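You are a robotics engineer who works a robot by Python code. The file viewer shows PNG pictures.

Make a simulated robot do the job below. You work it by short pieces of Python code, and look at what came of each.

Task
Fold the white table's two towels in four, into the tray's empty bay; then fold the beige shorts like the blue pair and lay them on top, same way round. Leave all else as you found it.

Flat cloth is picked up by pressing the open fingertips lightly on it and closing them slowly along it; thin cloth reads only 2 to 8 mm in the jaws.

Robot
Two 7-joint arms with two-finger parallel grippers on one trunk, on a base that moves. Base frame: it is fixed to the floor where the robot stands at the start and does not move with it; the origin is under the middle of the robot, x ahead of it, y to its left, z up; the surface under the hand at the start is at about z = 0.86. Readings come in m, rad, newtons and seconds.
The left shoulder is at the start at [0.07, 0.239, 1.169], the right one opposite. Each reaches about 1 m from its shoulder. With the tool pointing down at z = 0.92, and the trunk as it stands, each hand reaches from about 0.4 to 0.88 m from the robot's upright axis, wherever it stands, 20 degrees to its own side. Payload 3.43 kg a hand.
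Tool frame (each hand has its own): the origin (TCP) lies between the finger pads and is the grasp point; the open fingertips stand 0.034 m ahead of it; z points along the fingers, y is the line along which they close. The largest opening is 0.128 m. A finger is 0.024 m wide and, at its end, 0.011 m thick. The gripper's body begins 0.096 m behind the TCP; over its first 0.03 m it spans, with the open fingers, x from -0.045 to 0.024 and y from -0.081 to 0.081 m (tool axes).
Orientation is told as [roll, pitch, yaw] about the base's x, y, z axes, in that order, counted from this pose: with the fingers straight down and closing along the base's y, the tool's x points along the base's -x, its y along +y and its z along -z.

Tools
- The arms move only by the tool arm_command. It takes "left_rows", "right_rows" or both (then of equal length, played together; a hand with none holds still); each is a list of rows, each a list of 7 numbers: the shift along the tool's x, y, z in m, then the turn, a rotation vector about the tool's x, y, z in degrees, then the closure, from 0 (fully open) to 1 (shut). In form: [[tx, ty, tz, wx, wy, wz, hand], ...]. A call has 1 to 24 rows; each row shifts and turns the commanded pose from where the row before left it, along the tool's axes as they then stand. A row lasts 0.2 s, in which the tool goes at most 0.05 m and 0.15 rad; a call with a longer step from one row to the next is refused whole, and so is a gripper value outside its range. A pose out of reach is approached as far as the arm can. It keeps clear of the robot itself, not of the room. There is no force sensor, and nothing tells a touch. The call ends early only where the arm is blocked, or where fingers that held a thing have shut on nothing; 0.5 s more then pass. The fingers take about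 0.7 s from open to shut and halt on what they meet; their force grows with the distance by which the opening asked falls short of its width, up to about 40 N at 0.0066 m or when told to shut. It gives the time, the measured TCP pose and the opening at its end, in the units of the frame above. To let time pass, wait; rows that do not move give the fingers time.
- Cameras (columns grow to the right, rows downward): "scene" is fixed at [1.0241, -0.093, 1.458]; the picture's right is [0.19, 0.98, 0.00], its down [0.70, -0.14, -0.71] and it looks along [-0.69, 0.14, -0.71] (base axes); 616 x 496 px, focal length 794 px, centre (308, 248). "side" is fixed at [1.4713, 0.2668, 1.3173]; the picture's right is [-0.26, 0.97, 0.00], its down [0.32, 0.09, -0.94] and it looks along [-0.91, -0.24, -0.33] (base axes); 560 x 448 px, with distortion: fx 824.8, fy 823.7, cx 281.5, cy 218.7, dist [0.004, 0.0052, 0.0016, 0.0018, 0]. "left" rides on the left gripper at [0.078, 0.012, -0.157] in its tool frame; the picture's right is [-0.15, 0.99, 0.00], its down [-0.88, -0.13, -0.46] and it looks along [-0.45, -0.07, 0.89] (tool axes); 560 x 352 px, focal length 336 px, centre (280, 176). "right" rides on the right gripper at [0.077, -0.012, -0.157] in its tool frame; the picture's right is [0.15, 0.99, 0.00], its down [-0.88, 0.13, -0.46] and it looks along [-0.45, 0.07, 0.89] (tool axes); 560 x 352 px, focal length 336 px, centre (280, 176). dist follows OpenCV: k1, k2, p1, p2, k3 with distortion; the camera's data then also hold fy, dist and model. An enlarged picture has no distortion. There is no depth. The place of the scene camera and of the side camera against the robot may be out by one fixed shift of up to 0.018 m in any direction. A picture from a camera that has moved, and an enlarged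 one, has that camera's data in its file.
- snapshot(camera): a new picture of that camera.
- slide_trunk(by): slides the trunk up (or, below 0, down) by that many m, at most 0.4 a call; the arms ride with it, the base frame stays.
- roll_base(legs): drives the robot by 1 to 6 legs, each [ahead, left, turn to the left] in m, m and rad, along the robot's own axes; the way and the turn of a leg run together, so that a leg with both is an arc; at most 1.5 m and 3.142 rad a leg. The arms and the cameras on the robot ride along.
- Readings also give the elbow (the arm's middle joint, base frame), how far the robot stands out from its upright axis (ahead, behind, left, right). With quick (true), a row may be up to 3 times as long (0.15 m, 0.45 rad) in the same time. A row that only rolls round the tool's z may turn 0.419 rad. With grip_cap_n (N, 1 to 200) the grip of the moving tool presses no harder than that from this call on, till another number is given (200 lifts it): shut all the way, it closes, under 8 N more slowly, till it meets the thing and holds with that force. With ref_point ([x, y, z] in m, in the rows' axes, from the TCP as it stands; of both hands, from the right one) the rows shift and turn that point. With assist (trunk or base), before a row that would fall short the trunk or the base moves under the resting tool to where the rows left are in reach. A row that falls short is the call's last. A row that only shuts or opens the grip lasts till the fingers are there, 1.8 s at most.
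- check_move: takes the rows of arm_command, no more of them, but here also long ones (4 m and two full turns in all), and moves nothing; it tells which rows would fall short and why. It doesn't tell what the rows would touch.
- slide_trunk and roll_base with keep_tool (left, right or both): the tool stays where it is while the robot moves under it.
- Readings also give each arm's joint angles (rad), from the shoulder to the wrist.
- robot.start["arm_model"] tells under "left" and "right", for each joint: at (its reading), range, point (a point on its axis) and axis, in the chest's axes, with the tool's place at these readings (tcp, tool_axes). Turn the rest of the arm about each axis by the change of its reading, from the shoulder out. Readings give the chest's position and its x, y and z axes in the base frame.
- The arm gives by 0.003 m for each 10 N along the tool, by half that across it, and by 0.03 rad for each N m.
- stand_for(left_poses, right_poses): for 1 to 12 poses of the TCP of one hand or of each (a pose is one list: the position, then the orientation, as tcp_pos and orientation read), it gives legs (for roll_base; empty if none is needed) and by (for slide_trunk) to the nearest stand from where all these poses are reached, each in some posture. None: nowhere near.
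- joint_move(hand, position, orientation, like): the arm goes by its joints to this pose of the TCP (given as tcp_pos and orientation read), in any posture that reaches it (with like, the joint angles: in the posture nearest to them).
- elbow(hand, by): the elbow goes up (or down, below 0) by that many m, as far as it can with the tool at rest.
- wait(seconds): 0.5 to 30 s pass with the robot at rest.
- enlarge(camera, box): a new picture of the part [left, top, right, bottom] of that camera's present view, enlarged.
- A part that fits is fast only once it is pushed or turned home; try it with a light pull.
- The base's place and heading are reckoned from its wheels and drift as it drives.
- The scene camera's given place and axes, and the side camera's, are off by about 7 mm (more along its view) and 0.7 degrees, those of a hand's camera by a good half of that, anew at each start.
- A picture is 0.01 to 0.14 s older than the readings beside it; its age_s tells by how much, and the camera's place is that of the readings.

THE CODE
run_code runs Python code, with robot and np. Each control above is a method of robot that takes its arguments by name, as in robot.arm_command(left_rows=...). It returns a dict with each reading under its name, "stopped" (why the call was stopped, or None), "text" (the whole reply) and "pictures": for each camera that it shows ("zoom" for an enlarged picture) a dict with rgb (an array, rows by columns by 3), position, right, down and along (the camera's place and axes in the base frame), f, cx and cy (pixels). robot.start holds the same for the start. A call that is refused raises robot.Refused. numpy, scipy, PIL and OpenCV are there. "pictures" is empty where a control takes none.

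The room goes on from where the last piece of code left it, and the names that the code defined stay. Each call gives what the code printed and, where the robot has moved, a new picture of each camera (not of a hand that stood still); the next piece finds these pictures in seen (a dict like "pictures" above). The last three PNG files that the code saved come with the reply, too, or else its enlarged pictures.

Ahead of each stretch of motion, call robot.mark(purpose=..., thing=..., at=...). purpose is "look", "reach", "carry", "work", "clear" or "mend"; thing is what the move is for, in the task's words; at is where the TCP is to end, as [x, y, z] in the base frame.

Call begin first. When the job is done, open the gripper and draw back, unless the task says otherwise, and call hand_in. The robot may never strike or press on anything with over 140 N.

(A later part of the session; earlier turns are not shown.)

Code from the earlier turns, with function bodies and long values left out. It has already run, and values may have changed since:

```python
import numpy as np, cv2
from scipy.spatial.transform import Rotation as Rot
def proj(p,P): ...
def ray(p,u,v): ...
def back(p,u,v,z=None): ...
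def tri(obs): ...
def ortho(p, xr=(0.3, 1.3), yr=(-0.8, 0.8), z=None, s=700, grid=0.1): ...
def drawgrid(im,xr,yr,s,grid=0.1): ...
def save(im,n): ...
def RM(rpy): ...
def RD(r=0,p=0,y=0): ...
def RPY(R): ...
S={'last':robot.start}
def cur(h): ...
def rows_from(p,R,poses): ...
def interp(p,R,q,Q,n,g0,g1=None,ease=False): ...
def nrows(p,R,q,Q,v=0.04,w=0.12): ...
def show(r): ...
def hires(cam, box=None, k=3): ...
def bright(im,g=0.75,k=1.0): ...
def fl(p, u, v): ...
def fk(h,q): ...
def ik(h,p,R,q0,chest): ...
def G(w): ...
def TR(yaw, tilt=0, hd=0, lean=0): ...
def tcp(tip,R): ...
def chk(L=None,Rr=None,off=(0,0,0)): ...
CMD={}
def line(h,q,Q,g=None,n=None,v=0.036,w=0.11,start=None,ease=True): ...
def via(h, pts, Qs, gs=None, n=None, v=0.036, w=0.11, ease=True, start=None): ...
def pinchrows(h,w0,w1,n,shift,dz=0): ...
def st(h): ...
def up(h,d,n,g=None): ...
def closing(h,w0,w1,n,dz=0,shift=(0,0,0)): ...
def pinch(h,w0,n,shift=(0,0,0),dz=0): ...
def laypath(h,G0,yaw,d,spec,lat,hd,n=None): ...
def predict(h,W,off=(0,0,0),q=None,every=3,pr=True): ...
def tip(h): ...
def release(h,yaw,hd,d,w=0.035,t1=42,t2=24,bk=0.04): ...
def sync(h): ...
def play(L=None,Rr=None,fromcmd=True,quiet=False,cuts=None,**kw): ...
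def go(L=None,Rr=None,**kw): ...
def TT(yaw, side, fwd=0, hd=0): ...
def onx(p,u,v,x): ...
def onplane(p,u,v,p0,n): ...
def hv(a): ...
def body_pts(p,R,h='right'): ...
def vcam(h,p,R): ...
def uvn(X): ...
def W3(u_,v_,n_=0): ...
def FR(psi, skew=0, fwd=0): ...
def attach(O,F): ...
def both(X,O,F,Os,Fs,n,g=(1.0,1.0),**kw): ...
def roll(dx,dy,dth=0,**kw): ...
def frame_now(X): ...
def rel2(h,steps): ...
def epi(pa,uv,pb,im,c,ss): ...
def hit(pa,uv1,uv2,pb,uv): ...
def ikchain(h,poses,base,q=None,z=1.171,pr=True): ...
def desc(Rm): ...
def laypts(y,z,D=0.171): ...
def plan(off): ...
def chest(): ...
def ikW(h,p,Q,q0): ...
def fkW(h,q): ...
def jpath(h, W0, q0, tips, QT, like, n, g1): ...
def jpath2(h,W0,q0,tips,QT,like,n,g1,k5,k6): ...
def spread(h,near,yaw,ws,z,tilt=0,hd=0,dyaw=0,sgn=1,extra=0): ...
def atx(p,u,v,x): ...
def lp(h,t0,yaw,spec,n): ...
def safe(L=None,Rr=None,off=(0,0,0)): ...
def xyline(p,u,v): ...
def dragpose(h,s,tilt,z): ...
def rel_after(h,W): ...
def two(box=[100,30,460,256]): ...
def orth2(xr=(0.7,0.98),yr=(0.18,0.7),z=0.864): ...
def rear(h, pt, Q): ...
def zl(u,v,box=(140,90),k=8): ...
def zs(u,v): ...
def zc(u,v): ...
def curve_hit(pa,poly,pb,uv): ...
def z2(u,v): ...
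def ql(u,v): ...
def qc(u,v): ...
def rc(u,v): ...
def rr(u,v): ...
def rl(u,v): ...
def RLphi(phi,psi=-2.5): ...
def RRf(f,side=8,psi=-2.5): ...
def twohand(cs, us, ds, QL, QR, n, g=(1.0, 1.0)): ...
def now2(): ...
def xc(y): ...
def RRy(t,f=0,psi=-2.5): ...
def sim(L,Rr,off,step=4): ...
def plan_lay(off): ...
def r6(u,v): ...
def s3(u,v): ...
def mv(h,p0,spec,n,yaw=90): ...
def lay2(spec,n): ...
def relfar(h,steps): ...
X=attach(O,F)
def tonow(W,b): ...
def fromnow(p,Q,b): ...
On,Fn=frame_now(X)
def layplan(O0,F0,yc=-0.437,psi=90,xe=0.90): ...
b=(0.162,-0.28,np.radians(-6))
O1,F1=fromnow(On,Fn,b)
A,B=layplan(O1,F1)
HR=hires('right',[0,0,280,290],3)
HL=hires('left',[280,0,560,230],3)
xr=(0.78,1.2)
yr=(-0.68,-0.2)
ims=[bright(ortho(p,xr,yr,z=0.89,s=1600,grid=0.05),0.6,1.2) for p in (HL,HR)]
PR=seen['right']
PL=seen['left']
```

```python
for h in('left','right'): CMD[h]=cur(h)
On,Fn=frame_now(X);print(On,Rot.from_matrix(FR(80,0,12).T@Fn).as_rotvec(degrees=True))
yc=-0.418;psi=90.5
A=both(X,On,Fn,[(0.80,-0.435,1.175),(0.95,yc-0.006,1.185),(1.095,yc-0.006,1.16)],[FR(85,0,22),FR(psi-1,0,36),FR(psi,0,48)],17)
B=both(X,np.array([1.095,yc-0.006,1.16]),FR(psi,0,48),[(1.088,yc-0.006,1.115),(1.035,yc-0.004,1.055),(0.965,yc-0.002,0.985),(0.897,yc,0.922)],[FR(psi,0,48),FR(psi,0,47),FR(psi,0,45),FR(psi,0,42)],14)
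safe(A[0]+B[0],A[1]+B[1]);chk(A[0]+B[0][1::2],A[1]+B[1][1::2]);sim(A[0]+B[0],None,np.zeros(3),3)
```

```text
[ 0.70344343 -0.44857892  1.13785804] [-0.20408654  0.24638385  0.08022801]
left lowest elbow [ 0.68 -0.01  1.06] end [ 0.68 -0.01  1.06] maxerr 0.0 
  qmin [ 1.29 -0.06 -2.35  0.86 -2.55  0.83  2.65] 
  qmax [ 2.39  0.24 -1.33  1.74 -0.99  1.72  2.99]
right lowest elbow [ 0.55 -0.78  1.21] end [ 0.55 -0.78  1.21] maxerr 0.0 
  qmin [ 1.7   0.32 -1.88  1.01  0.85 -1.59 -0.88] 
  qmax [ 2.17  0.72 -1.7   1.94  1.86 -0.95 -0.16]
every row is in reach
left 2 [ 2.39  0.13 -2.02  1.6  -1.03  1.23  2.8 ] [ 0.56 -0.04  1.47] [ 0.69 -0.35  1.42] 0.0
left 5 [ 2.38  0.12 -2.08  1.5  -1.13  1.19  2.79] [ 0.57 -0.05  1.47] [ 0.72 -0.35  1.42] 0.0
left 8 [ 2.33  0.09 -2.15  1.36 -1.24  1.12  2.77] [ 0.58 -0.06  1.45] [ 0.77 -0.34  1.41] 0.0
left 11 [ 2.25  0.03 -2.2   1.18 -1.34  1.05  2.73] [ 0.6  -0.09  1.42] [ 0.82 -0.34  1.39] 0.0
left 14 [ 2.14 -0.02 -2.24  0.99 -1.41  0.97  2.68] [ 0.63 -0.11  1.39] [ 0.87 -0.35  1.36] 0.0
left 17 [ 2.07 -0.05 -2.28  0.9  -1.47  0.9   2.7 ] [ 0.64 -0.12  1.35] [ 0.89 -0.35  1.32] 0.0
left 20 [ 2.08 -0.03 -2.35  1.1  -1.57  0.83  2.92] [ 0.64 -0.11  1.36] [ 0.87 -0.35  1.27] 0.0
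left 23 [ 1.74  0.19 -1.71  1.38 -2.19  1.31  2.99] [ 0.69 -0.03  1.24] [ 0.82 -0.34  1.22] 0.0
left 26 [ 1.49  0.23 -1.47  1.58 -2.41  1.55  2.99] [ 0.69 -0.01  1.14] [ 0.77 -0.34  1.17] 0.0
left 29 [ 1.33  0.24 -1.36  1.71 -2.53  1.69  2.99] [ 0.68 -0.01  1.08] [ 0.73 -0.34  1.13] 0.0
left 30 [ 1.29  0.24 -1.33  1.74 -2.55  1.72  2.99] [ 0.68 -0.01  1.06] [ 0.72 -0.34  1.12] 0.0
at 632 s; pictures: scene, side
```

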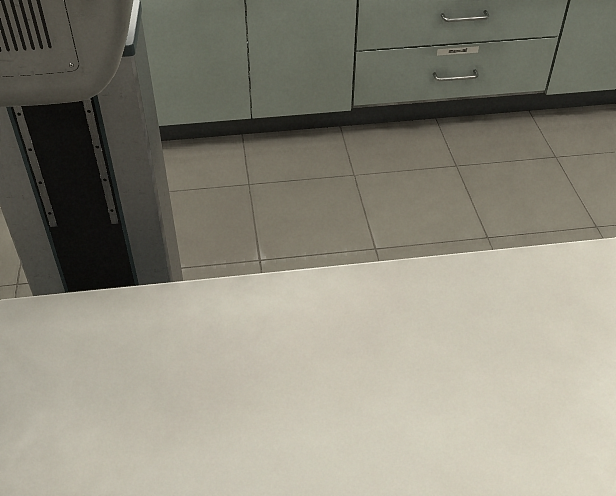

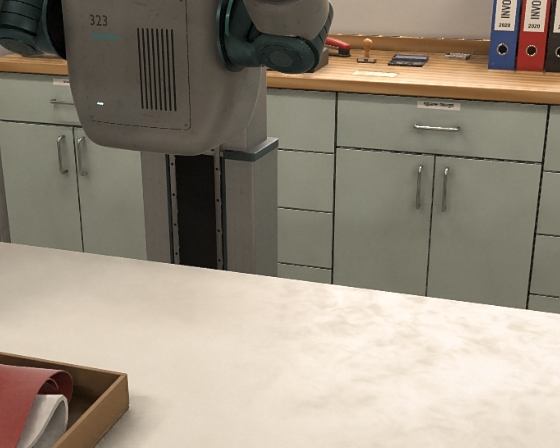

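```python
robot.mark(purpose='carry',thing='beige shorts',at=[float(x) for x in B[1][-1][0]])
r=go(A[0],A[1])
a=hires('left',[60,0,420,260],2.2);b=hires('right',[160,0,520,260],2.2)
save(np.hstack([bright(a['rgb'],0.7,1.2),bright(b['rgb'],0.7,1.2)]),'a.png')
```

```text
t 637.0 stopped None
left [1.0692, -0.3432, 1.1826] [ 47.8  -0.1 -89.2] w 0.0078 q [2.065, -0.037, -2.201, 0.876, -1.51, 0.955, 2.667] el [0.636, -0.117, 1.358]
right [1.0711, -0.5007, 1.1832] [-47.9   0.1  90.7] w 0.0081 q [1.885, 0.326, -1.714, 1.018, 1.34, -1.002, -0.876] el [0.594, -0.659, 1.296]
base [0.1633, -0.2648, -0.1] chest [0.1702, -0.2691, 1.1718]
left err mm [ 0.2  2.  -0.1] deg [-0.1  0.2  0.3]
right err mm [0.6 2.5 0.4] deg [-0.1  0.1  0.2]
at 644 s; pictures: scene, right, left, side, a.png
```

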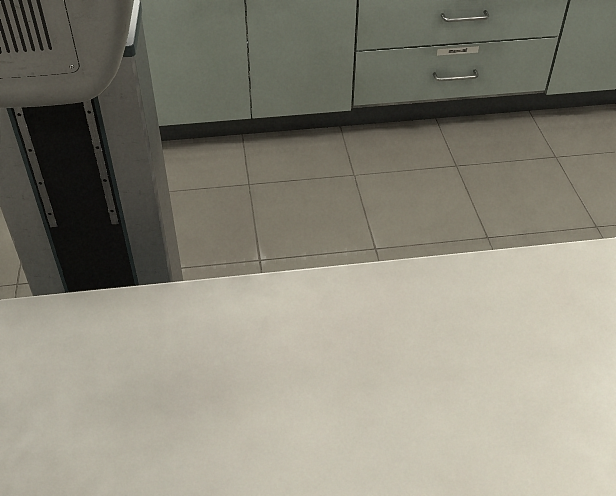

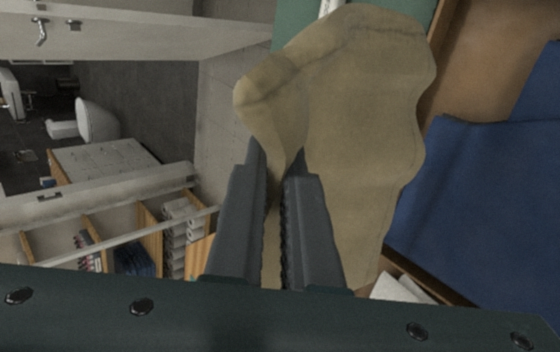

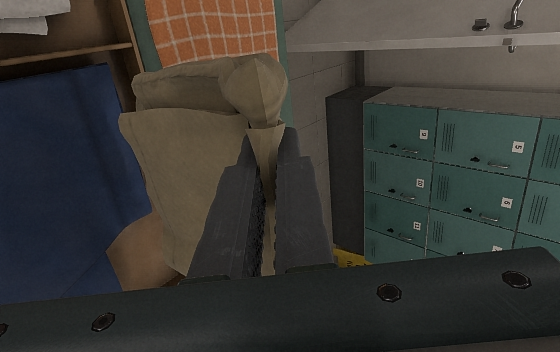

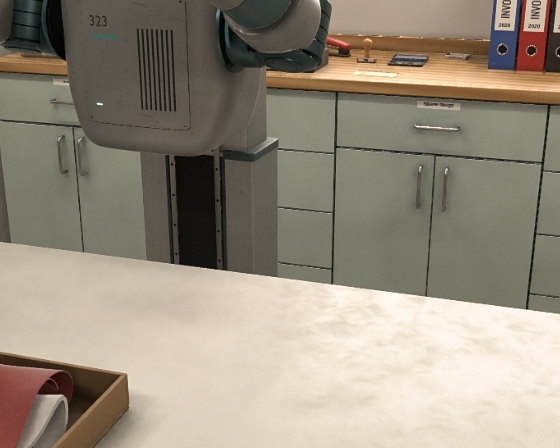

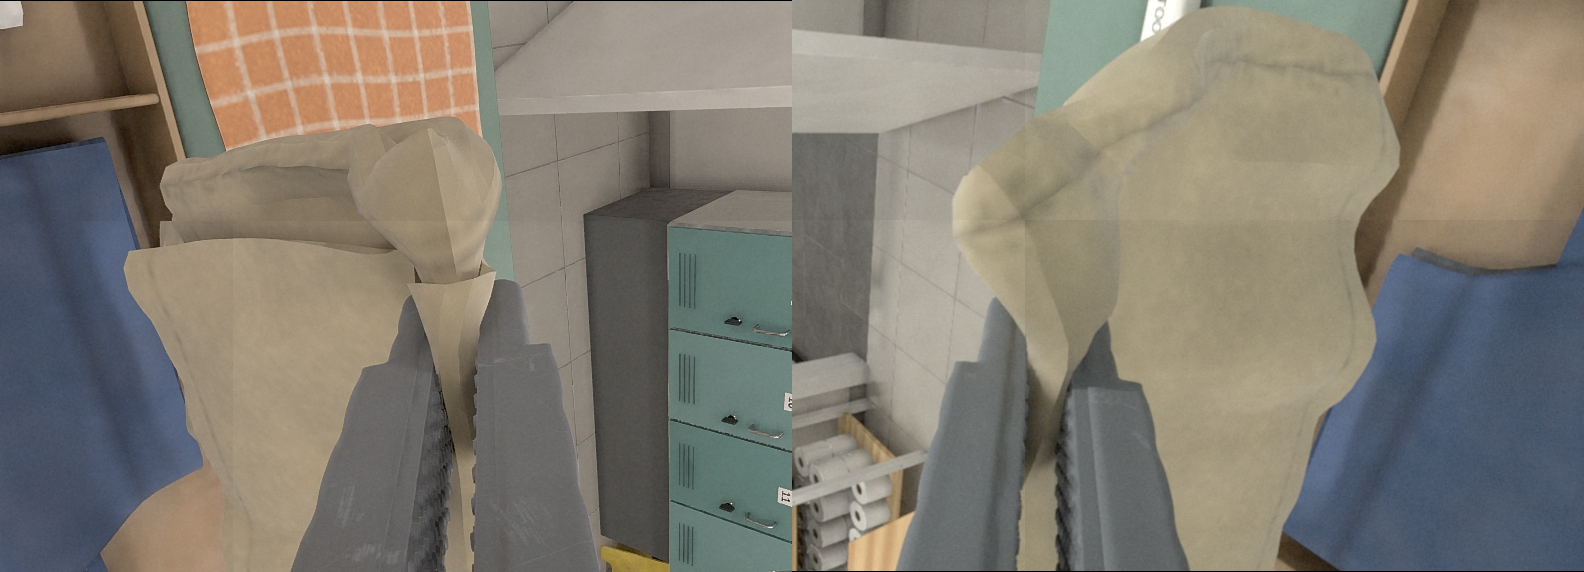

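```python
PL=robot.snapshot(camera='left')['pictures']['left'];PR=robot.snapshot(camera='right')['pictures']['right']
for y in(-0.33,-0.345,-0.36):
    d=ray(PL,118,116);print(y,(PL['position']+d*(y-PL['position'][1])/d[1]).round(3))
for z in (1.0,1.02,1.04): print(z,back(PL,118,116,z).round(3),back(PR,432,68,z).round(3),back(PR,424,150,z).round(3))
print(proj(PL,[[1.12,-0.32,0.93],[1.14,-0.32,0.93],[1.12,-0.5,0.97]]).round(0),proj(PR,[[1.12,-0.32,0.93],[1.14,-0.32,0.93],[1.12,-0.5,0.97]]).round(0))
```

```text
-0.33 [ 1.067 -0.33   1.   ]
-0.345 [ 1.093 -0.345  0.929]
-0.36 [ 1.119 -0.36   0.858]
1.0 [ 1.067 -0.33   1.   ] [ 1.092 -0.549  1.   ] [ 1.074 -0.481  1.   ]
1.02 [ 1.06  -0.326  1.02 ] [ 1.084 -0.551  1.02 ] [ 1.066 -0.487  1.02 ]
1.04 [ 1.053 -0.322  1.04 ] [ 1.075 -0.553  1.04 ] [ 1.059 -0.494  1.04 ]
[[134.  86.]
 [151.  81.]
 [197. 234.]] [[374. 237.]
 [362. 230.]
 [402. 111.]]
at 649 s; pictures: none, as the robot has not moved
```

```python
On,Fn=frame_now(X)
def path(O0,F0,spec,n,**kw): return both(X,O0,F0,[(x,yc-0.026*(x-0.9),z) for x,z,t in spec],[FR(psi,0,t) for x,z,t in spec],n,**kw)
spec1=[(1.135,1.158,52),(1.15,1.135,53),(1.128,1.105,52),(1.08,1.052,51),(1.045,1.028,50),(1.0,1.008,48)]
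B1=path(On,Fn,spec1,14)
safe(B1[0],B1[1]);chk(B1[0],B1[1]);sim(B1[0],B1[1],np.zeros(3),2)
```

```text
left lowest elbow [ 0.69 -0.02  1.18] end [ 0.69 -0.02  1.18] maxerr 0.0 
  qmin [ 1.6  -0.11 -2.32  0.62 -2.36  0.82  2.56] 
  qmax [ 2.02  0.21 -1.57  1.46 -1.51  1.42  2.99]
right lowest elbow [ 0.57 -0.75  1.23] end [ 0.57 -0.75  1.23] maxerr 0.0 
  qmin [ 1.75  0.24 -1.82  0.8   0.95 -0.99 -0.96] 
  qmax [ 1.86  0.55 -1.7   1.6   1.34 -0.85 -0.37]
every row is in reach
left 1 [ 1.99 -0.08 -2.2   0.72 -1.52  0.91  2.59] [ 0.65 -0.14  1.33] [ 0.92 -0.35  1.33] 0.0
left 3 [ 1.92 -0.11 -2.22  0.62 -1.55  0.86  2.57] [ 0.66 -0.15  1.3 ] [ 0.93 -0.35  1.3 ] 0.0
left 5 [ 1.97 -0.06 -2.28  0.86 -1.63  0.83  2.79] [ 0.66 -0.13  1.32] [ 0.91 -0.35  1.27] 0.0
left 7 [ 2.   -0.03 -2.32  1.06 -1.73  0.82  2.99] [ 0.66 -0.11  1.33] [ 0.88 -0.35  1.23] 0.0
left 9 [ 1.79  0.13 -1.86  1.23 -2.16  1.15  2.99] [ 0.68 -0.05  1.25] [ 0.85 -0.35  1.21] 0.0
left 11 [ 1.68  0.18 -1.68  1.36 -2.29  1.31  2.99] [ 0.69 -0.03  1.21] [ 0.82 -0.34  1.2 ] 0.0
left 13 [ 1.6   0.21 -1.57  1.46 -2.36  1.42  2.99] [ 0.69 -0.02  1.18] [ 0.8  -0.34  1.19] 0.0
right 1 [ 1.84  0.27 -1.71  0.88  1.33 -0.93 -0.94] [ 0.61 -0.64  1.28] [ 0.92 -0.5   1.33] 0.0
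right 3 [ 1.79  0.24 -1.71  0.8   1.31 -0.85 -0.96] [ 0.62 -0.63  1.26] [ 0.94 -0.51  1.3 ] 0.0
right 5 [ 1.78  0.32 -1.75  1.01  1.22 -0.86 -0.79] [ 0.61 -0.66  1.25] [ 0.91 -0.5   1.27] 0.0
right 7 [ 1.77  0.39 -1.78  1.19  1.11 -0.87 -0.64] [ 0.6  -0.69  1.24] [ 0.88 -0.5   1.23] 0.0
right 9 [ 1.76  0.46 -1.8   1.35  1.03 -0.9  -0.51] [ 0.59 -0.71  1.24] [ 0.85 -0.5   1.21] 0.0
right 11 [ 1.75  0.51 -1.81  1.49  0.98 -0.95 -0.42] [ 0.58 -0.73  1.23] [ 0.82 -0.5   1.2 ] 0.0
right 13 [ 1.76  0.55 -1.82  1.6   0.95 -0.99 -0.37] [ 0.57 -0.75  1.23] [ 0.8  -0.5   1.19] 0.0
at 652 s; pictures: scene, side
```

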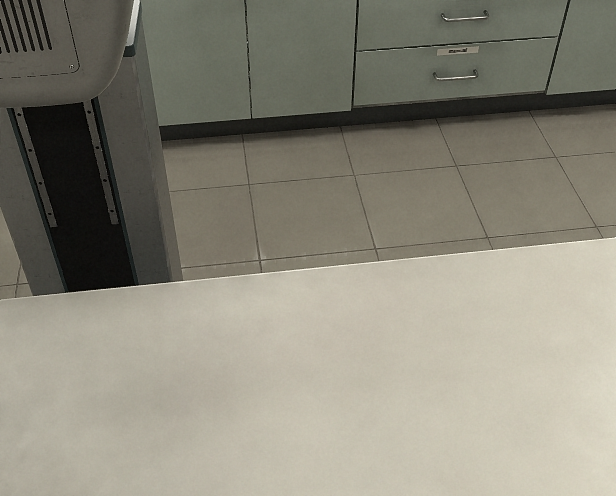

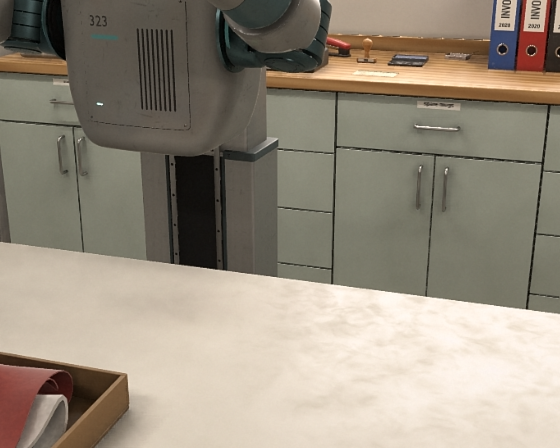

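```python
B1=path(On,Fn,spec1[:3]+[(1.075,1.05,51)],11)
r=go(B1[0],B1[1])
a=hires('left',[20,0,380,300],2.2);b=hires('right',[180,0,540,300],2.2)
save(np.hstack([bright(a['rgb'],0.7,1.2),bright(b['rgb'],0.7,1.2)]),'a.png')
```

```text
t 655.1 stopped None
left [1.0479, -0.3422, 1.0713] [ 51.   -0.1 -89.3] w 0.0078 q [1.871, 0.093, -1.998, 1.169, -2.047, 1.04, 3.012] el [0.67, -0.068, 1.287]
right [1.0491, -0.4993, 1.0711] [-51.2   0.1  90.4] w 0.0081 q [1.778, 0.428, -1.813, 1.299, 1.049, -0.876, -0.529] el [0.588, -0.701, 1.249]
base [0.1633, -0.2648, -0.102] chest [0.1701, -0.2691, 1.1726]
left err mm [ 0.1  1.6 -0. ] deg [-0.1  0.   0.2]
right err mm [-0.2  2.5 -0.4] deg [-0.1 -0.2 -0.1]
at 656 s; pictures: scene, right, left, side, a.png
```

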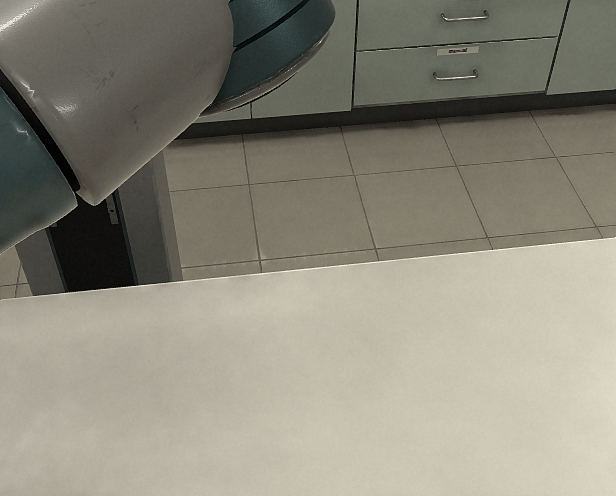

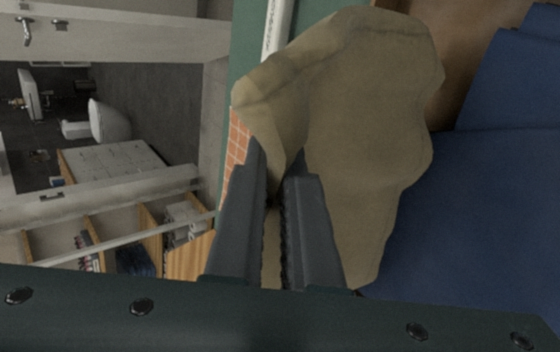

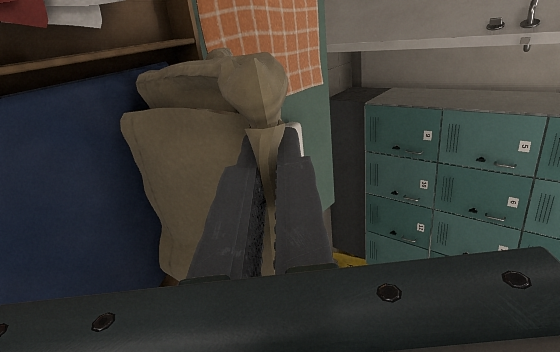

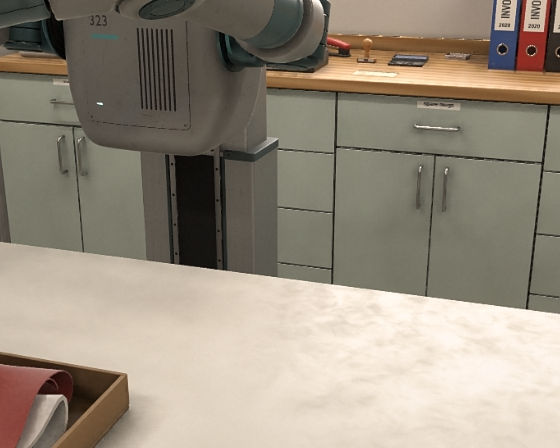

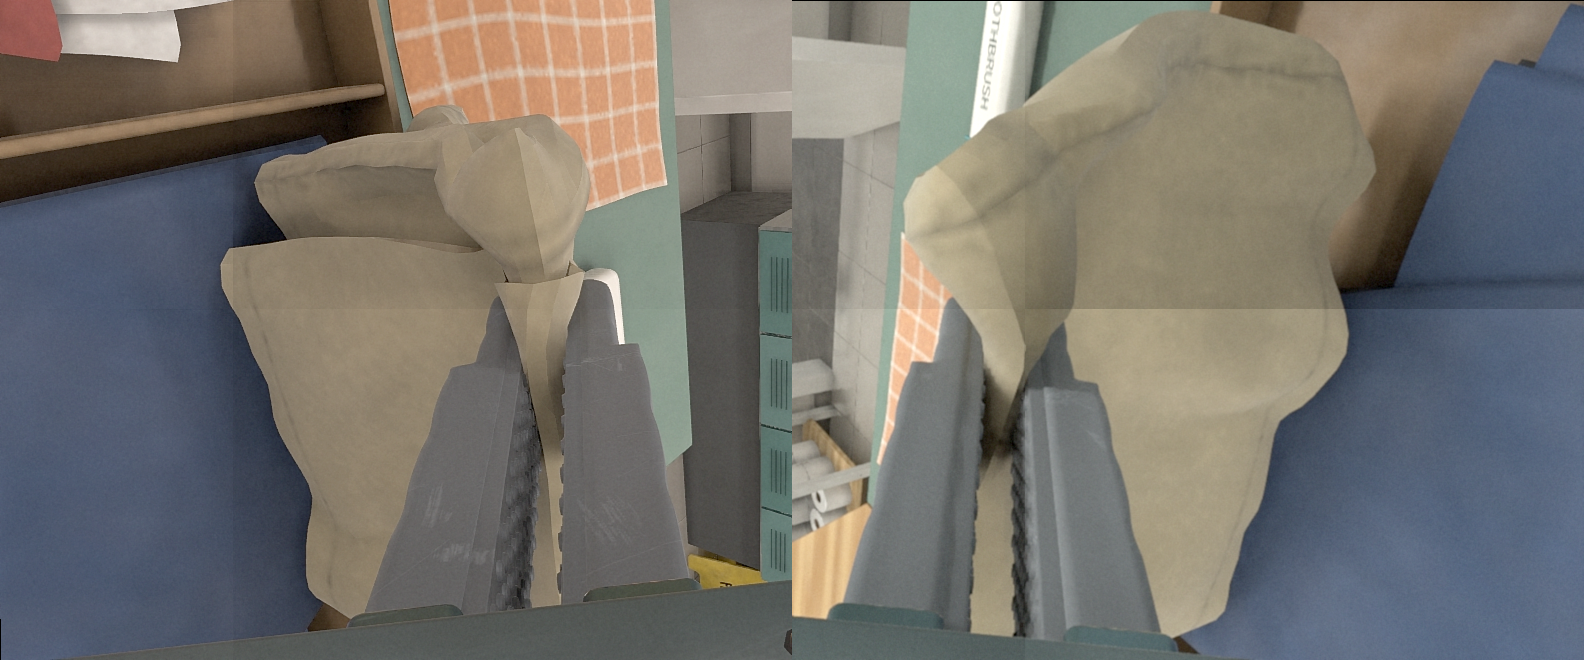

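```python
On,Fn=frame_now(X)
B2=path(On,Fn,[(1.055,1.028,50),(1.02,1.01,49),(0.975,0.992,47)],7,ease=False)
chk(B2[0],B2[1])
r=go(B2[0],B2[1])
a=hires('left',[20,0,380,300],2.2);b=hires('right',[180,0,540,300],2.2)
save(np.hstack([bright(a['rgb'],0.7,1.2),bright(b['rgb'],0.7,1.2)]),'a.png')
```

```text
every row is in reach
t 657.7 stopped None
left [0.9491, -0.3392, 1.0155] [ 46.9  -0.2 -89.5] w 0.0078 q [1.564, 0.236, -1.534, 1.55, -2.395, 1.484, 3.019] el [0.686, -0.011, 1.169]
right [0.9503, -0.497, 1.0156] [-47.    0.   90.6] w 0.0081 q [1.768, 0.571, -1.845, 1.682, 0.923, -1.009, -0.297] el [0.559, -0.754, 1.237]
base [0.1634, -0.2648, -0.1] chest [0.1698, -0.2691, 1.171]
left err mm [-0.3  2.   0.4] deg [-0.2  0.1  0. ]
right err mm [-0.6  2.2  0.3] deg [-0.   0.   0.1]
at 658 s; pictures: scene, right, left, side, a.png
```

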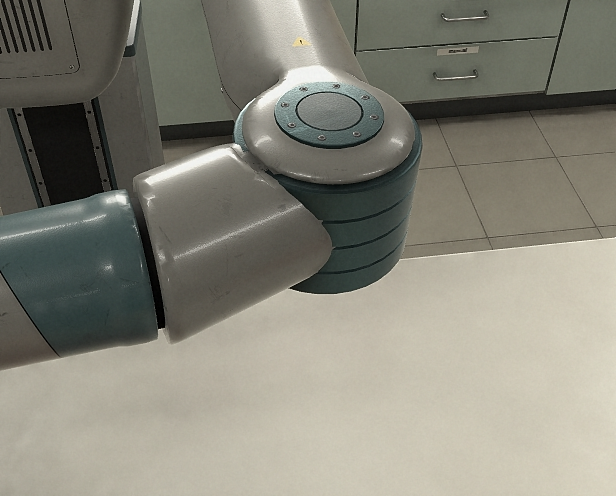

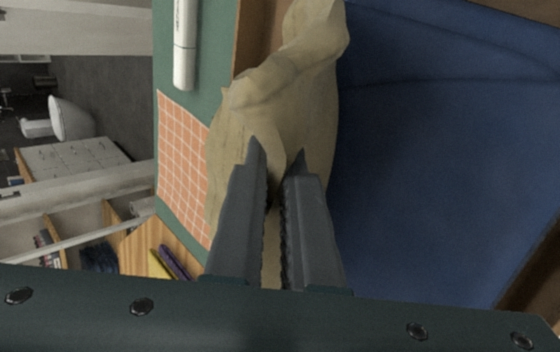

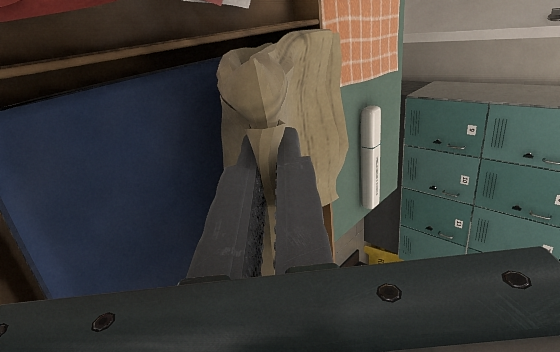

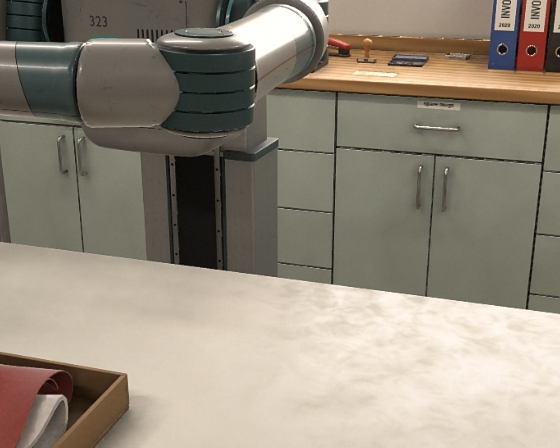

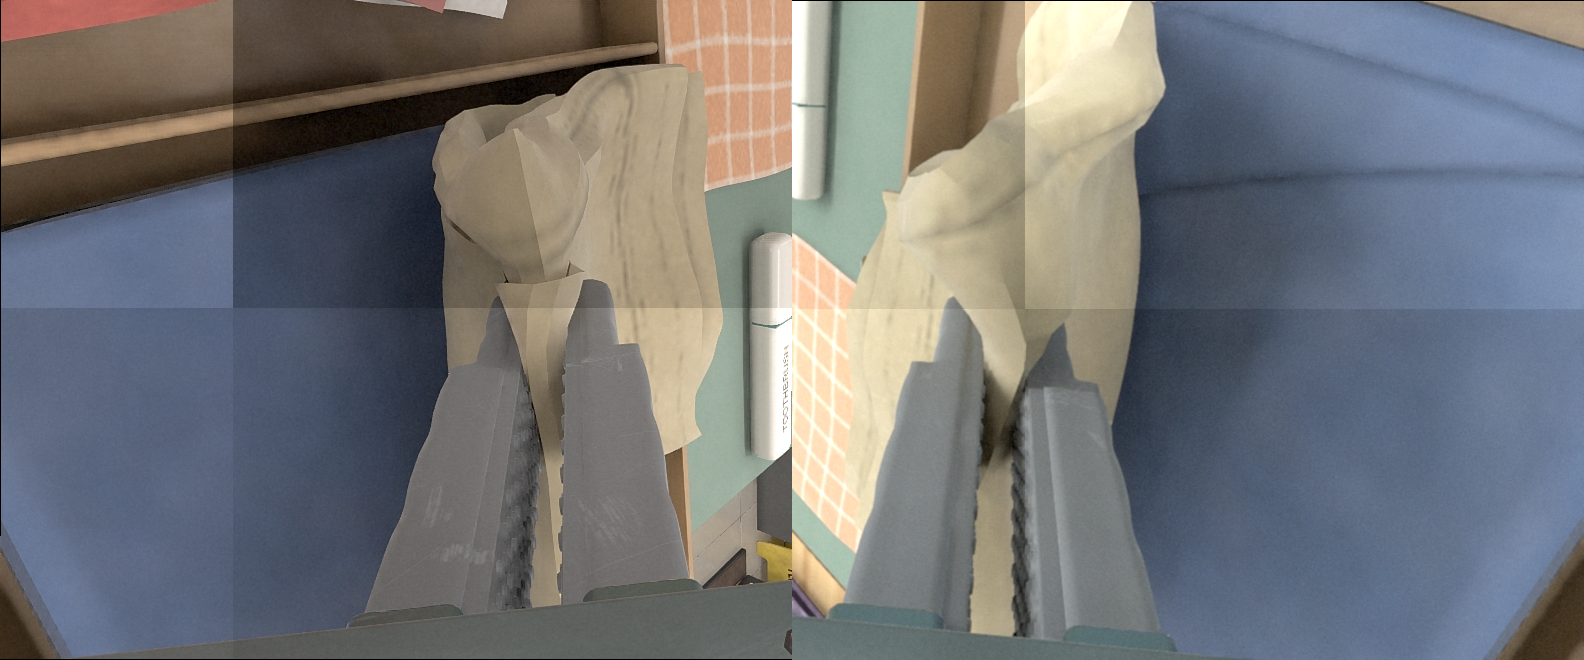

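```python
On,Fn=frame_now(X)
B3=path(On,Fn,[(0.935,0.955,46),(0.897,0.922,44)],6)
safe(B3[0],B3[1]);chk(B3[0],B3[1])
r=go(B3[0],B3[1])
HL=hires('left',[100,0,460,290],2.5);HR=hires('right',[100,0,460,310],2.5)
save(np.hstack([bright(HL['rgb'],0.7,1.2),bright(HR['rgb'][:725],0.7,1.2)]),'a.png')
xr=(0.78,1.22);yr=(-0.66,-0.22)
save(np.hstack([bright(ortho(p,xr,yr,z=0.90,s=1600,grid=0.05),0.6,1.2) for p in (HL,HR)]),'b.png')
```

```text
left lowest elbow [ 0.68 -0.01  1.05] end [ 0.68 -0.01  1.05] maxerr 0.0 
  qmin [ 1.27  0.23 -1.46  1.58 -2.61  1.55  2.99] 
  qmax [ 1.49  0.24 -1.33  1.77 -2.45  1.73  2.99]
right lowest elbow [ 0.55 -0.78  1.2 ] end [ 0.55 -0.78  1.2 ] maxerr 0.0 
  qmin [ 1.69  0.59 -1.88  1.72  0.79 -1.09 -0.27] 
  qmax [ 1.75  0.65 -1.85  1.92  0.9  -1.02 -0.13]
every row is in reach
t 659.8 stopped None
left [0.8723, -0.3372, 0.9477] [ 44.1   0.  -89.5] w 0.0078 q [1.292, 0.244, -1.353, 1.768, -2.597, 1.716, 3.012] el [0.671, -0.005, 1.063]
right [0.8736, -0.4947, 0.9467] [-43.9   0.   90.4] w 0.0081 q [1.688, 0.642, -1.883, 1.918, 0.78, -1.098, -0.119] el [0.545, -0.78, 1.206]
base [0.1634, -0.2648, -0.1] chest [0.1692, -0.2692, 1.1728]
left err mm [-0.3  1.9  1.3] deg [ 0.  -0.1  0. ]
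right err mm [-0.6  2.4  0.2] deg [-0.   0.1 -0.1]
at 660 s; pictures: scene, right, left, side, a.png, b.png
```

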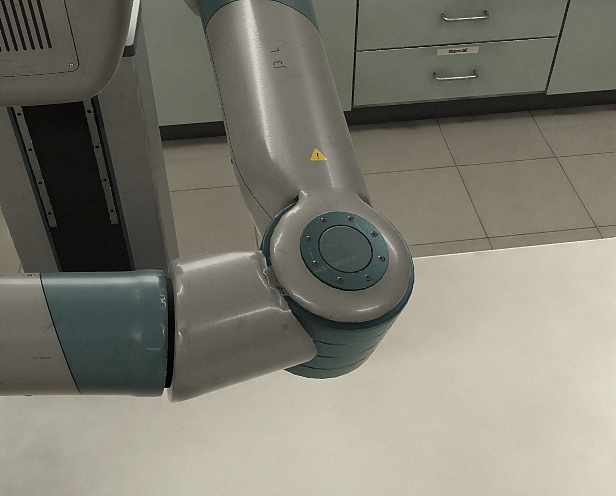

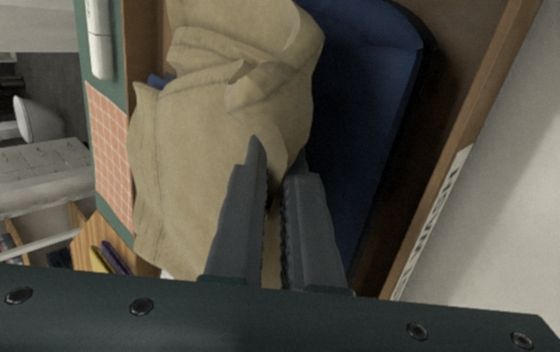

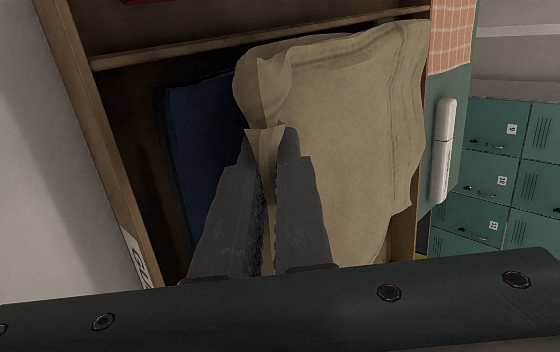

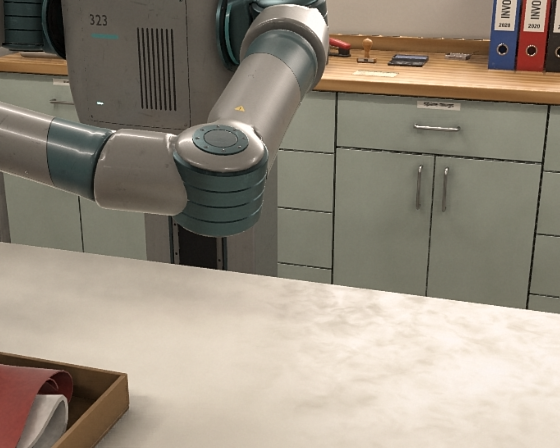

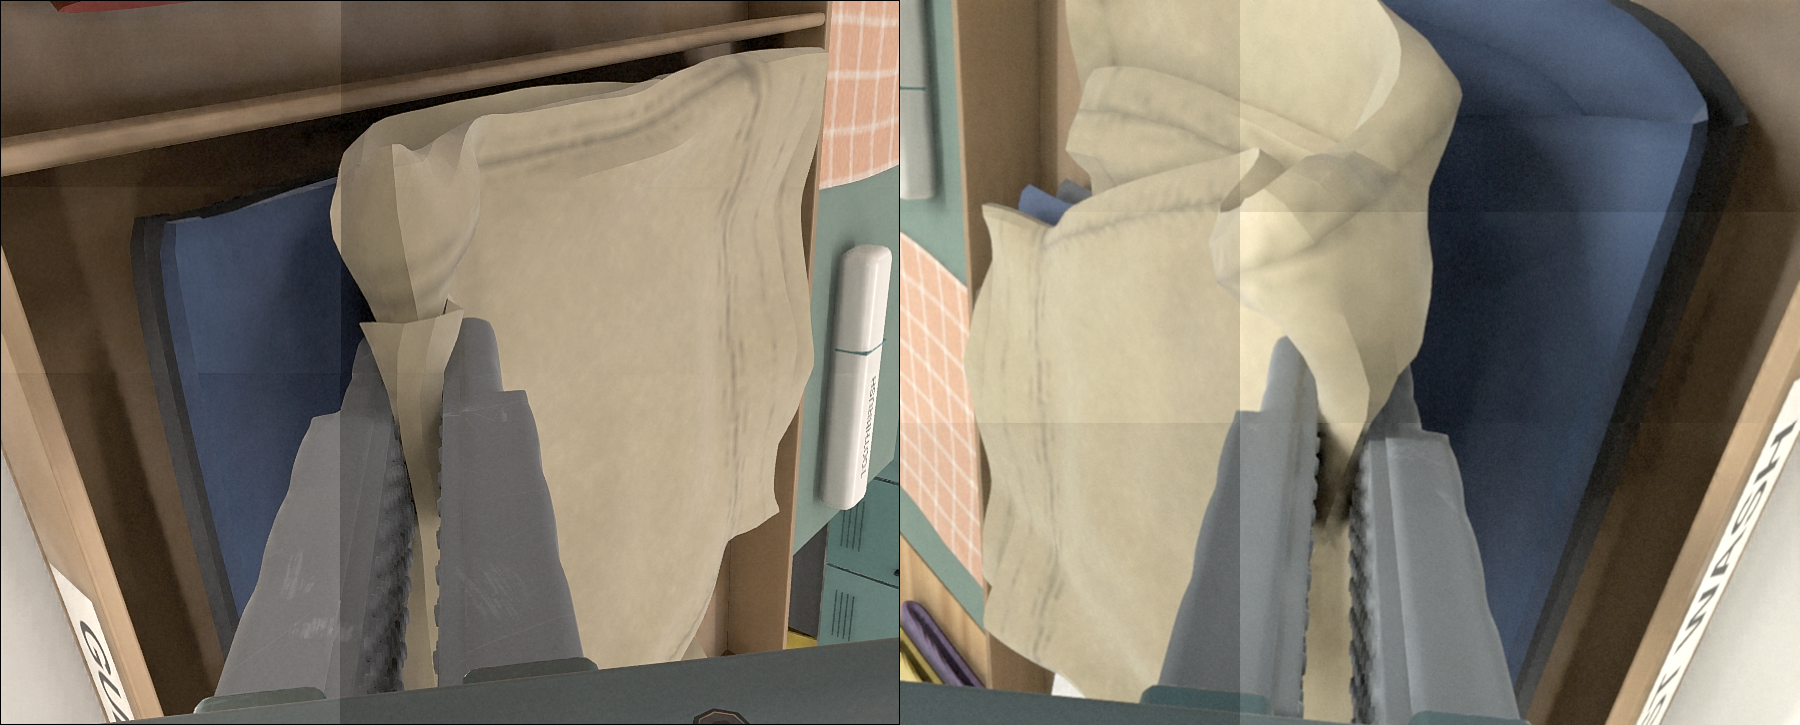

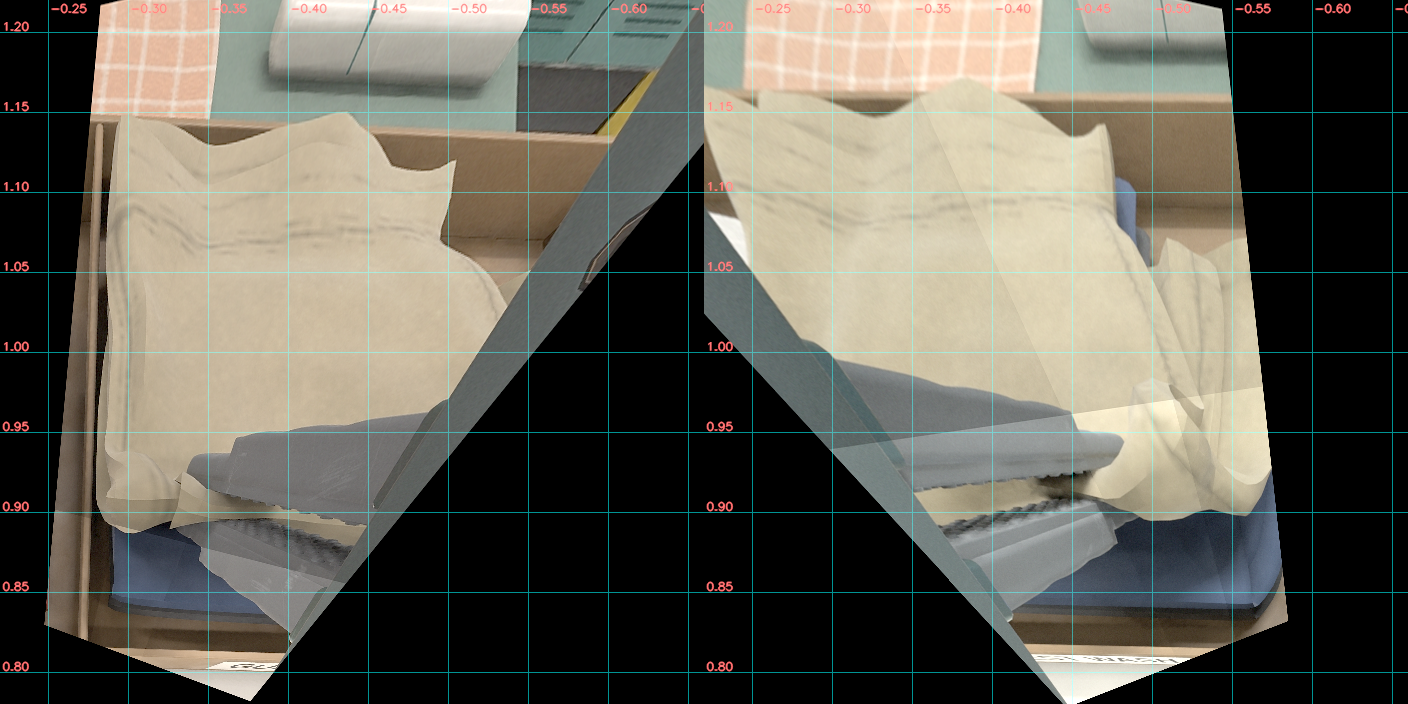

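```python
On,Fn=frame_now(X)
def relnear(steps):
    out=[]
    for h in('left','right'):
        W=[]
        for dx,z,t,w in steps:
            Fq=FR(psi,0,t);W.append((np.array([On[0]+dx,On[1],z])+Fq@X[h][0],Fq@X[h][1],1.0 if w==0 else G(w)))
        out.append(W)
    return out
La,Ra=relnear([(-0.006,0.921,44,0),(-0.010,0.921,44,0),(-0.012,0.924,43,0.024),(-0.020,0.929,38,0.044),(-0.033,0.933,31,0.068),(-0.046,0.935,23,0.092),(-0.056,0.937,15,0.11)])
safe(La,Ra);chk(La,Ra)
robot.mark(purpose='clear',thing='beige shorts',at=[float(x) for x in Ra[-1][0]])
r=go(La,Ra)
HL=hires('left',[120,0,560,290],2);HR=hires('right',[0,0,440,310],2)
save(np.hstack([bright(HL['rgb'],0.7,1.2),bright(HR['rgb'][:580],0.7,1.2)]),'a.png')
```

```text
left lowest elbow [ 0.67 -0.01  1.04] end [ 0.68 -0.04  1.07] maxerr 0.0 
  qmin [ 1.25  0.16 -1.32  1.57 -2.63  1.75  2.85] 
  qmax [ 1.29  0.23 -1.09  1.79 -2.14  1.93  2.99]
right lowest elbow [ 0.55 -0.79  1.2 ] end [ 0.56 -0.76  1.24] maxerr 0.0 
  qmin [ 1.68  0.58 -1.89  1.7   0.77 -1.28 -0.54] 
  qmax [ 1.78  0.66 -1.81  1.95  1.51 -1.1  -0.11]
every row is in reach
t 662.4 stopped None
left [0.8312, -0.3368, 0.9695] [ 15.2  -0.2 -89.5] w 0.1104 q [1.318, 0.178, -1.121, 1.58, -2.119, 1.901, 2.871] el [0.677, -0.032, 1.079]
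right [0.8325, -0.4946, 0.9702] [-15.1   0.2  90.5] w 0.1098 q [1.81, 0.569, -1.852, 1.703, 1.518, -1.258, -0.534] el [0.556, -0.753, 1.254]
base [0.1633, -0.2648, -0.1] chest [0.1691, -0.2691, 1.1723]
left err mm [-0.2  2.2 -0.3] deg [-0.2 -0.2  0. ]
right err mm [-0.5  2.4  0.3] deg [-0.2 -0.1  0. ]
at 662 s; pictures: scene, right, left, side, a.png
```

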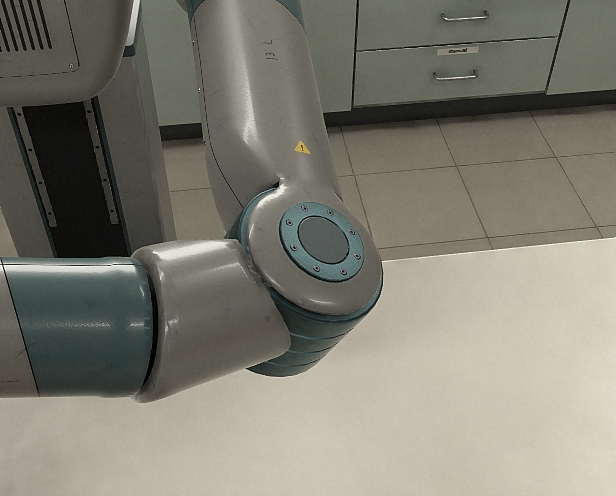

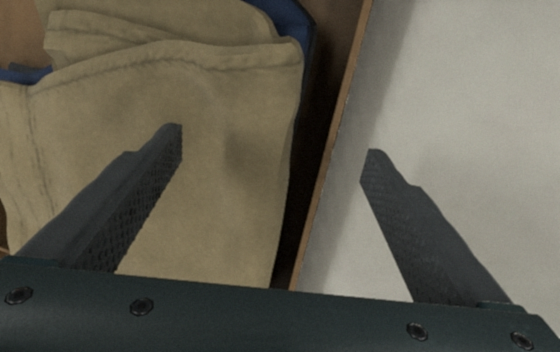

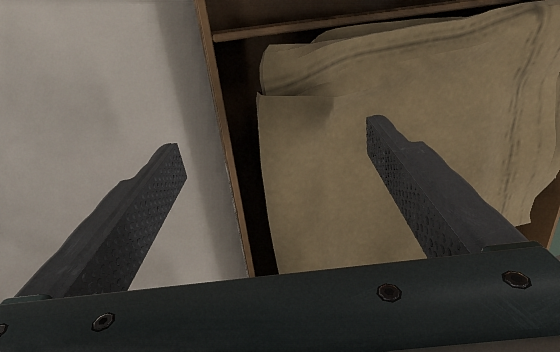

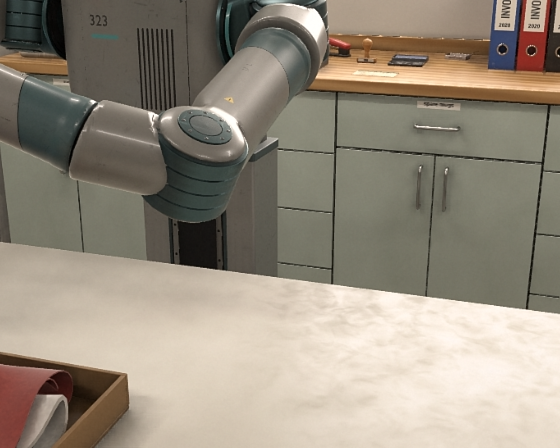

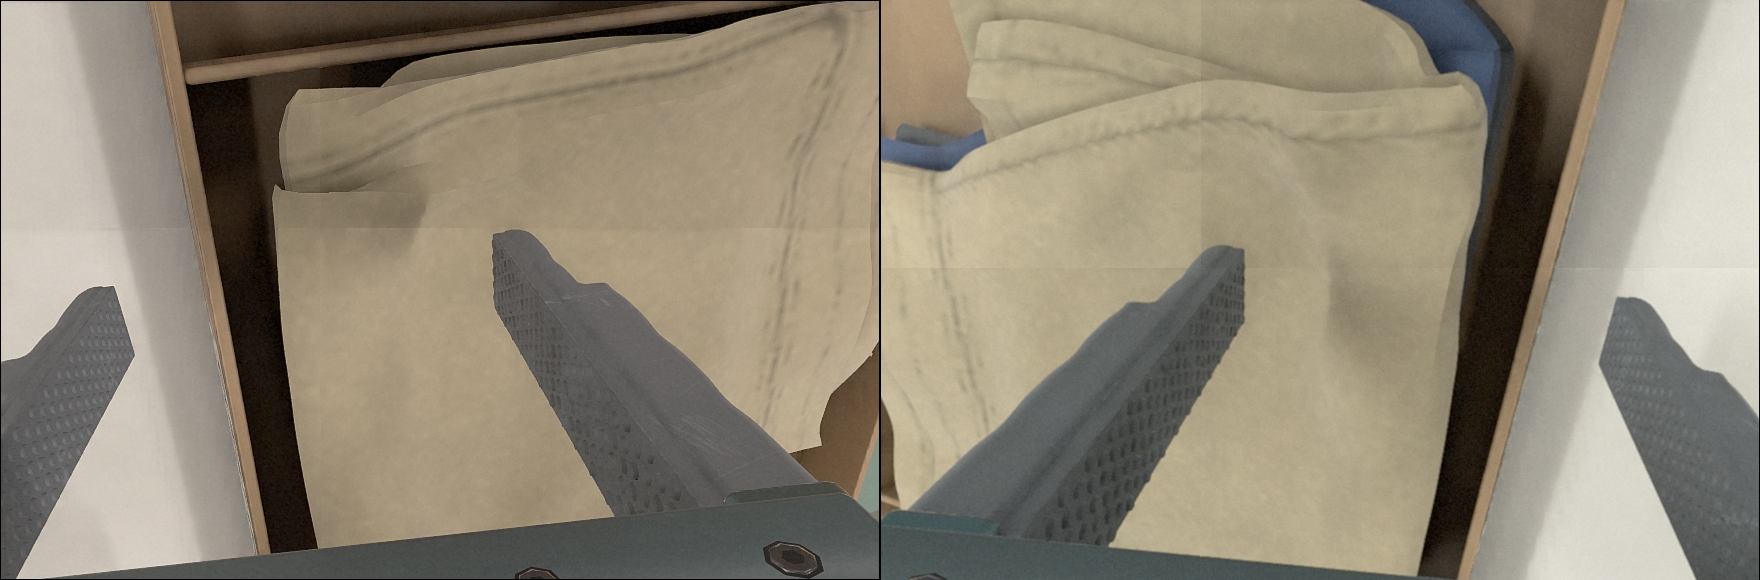

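```python
pl,Ql=CMD['left'];pr,Qr=CMD['right']
QL=TR(250,20,-10);QR=TR(90,20,0)
La=via('left',[pl+[0,0,0.06],tcp((0.87,-0.16,1.13),QL)],[Ql,QL],gs=[G(0.115),0.0],start=st('left'),n=9)
Ra=via('right',[pr+[0,0,0.06],tcp((0.89,-0.53,1.11),QR)],[Qr,QR],gs=[G(0.115),0.0],start=st('right'),n=9)
safe(La,Ra);chk(La,Ra)
robot.mark(purpose='clear',thing='beige shorts',at=[float(x) for x in Ra[-1][0]])
r=go(La,Ra)
HL=hires('left',[100,0,560,290],2.5);HR=hires('right',[60,0,460,310],3)
save(bright(HL['rgb'],0.7,1.15),'a.png');save(bright(HR['rgb'],0.7,1.15),'c.png')
xr=(0.78,1.2);yr=(-0.66,-0.02)
save(np.vstack([bright(ortho(p,xr,yr,z=0.905,s=1500,grid=0.05),0.65,1.15) for p in (HL,HR)]),'b.png')
```

```text
left lowest elbow [ 0.69 -0.04  1.09] end [0.67 0.11 1.19] maxerr 0.0 
  qmin [ 1.35  0.15 -1.1   1.55 -2.08  1.94  2.32] 
  qmax [ 1.58  0.51 -0.97  1.66 -1.84  2.    2.87]
right lowest elbow [ 0.56 -0.76  1.26] end [ 0.54 -0.75  1.32] maxerr 0.0 
  qmin [ 1.83  0.56 -1.84  1.47  1.55 -1.42 -0.77] 
  qmax [ 2.    0.58 -1.75  1.7   1.68 -1.28 -0.55]
every row is in reach
t 664.8 stopped None
left [0.858, -0.1548, 1.1617] [  19.9    3.4 -109.3] w 0.1281 q [1.772, 0.6, -1.281, 1.669, -1.669, 1.759, 2.368] el [0.639, 0.143, 1.255]
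right [0.8782, -0.5271, 1.1422] [-19.9   0.2  90.2] w 0.1278 q [1.993, 0.553, -1.737, 1.471, 1.665, -1.424, -0.764] el [0.538, -0.745, 1.324]
base [0.1633, -0.2648, -0.102] chest [0.169, -0.2686, 1.1719]
left err mm [-0.5  3.2 -0.2] deg [-0.1 -0.1  0.1]
right err mm [-0.2  2.9  0.3] deg [-0.2  0.1  0.2]
at 665 s; pictures: scene, right, left, side, a.png, c.png, b.png
```

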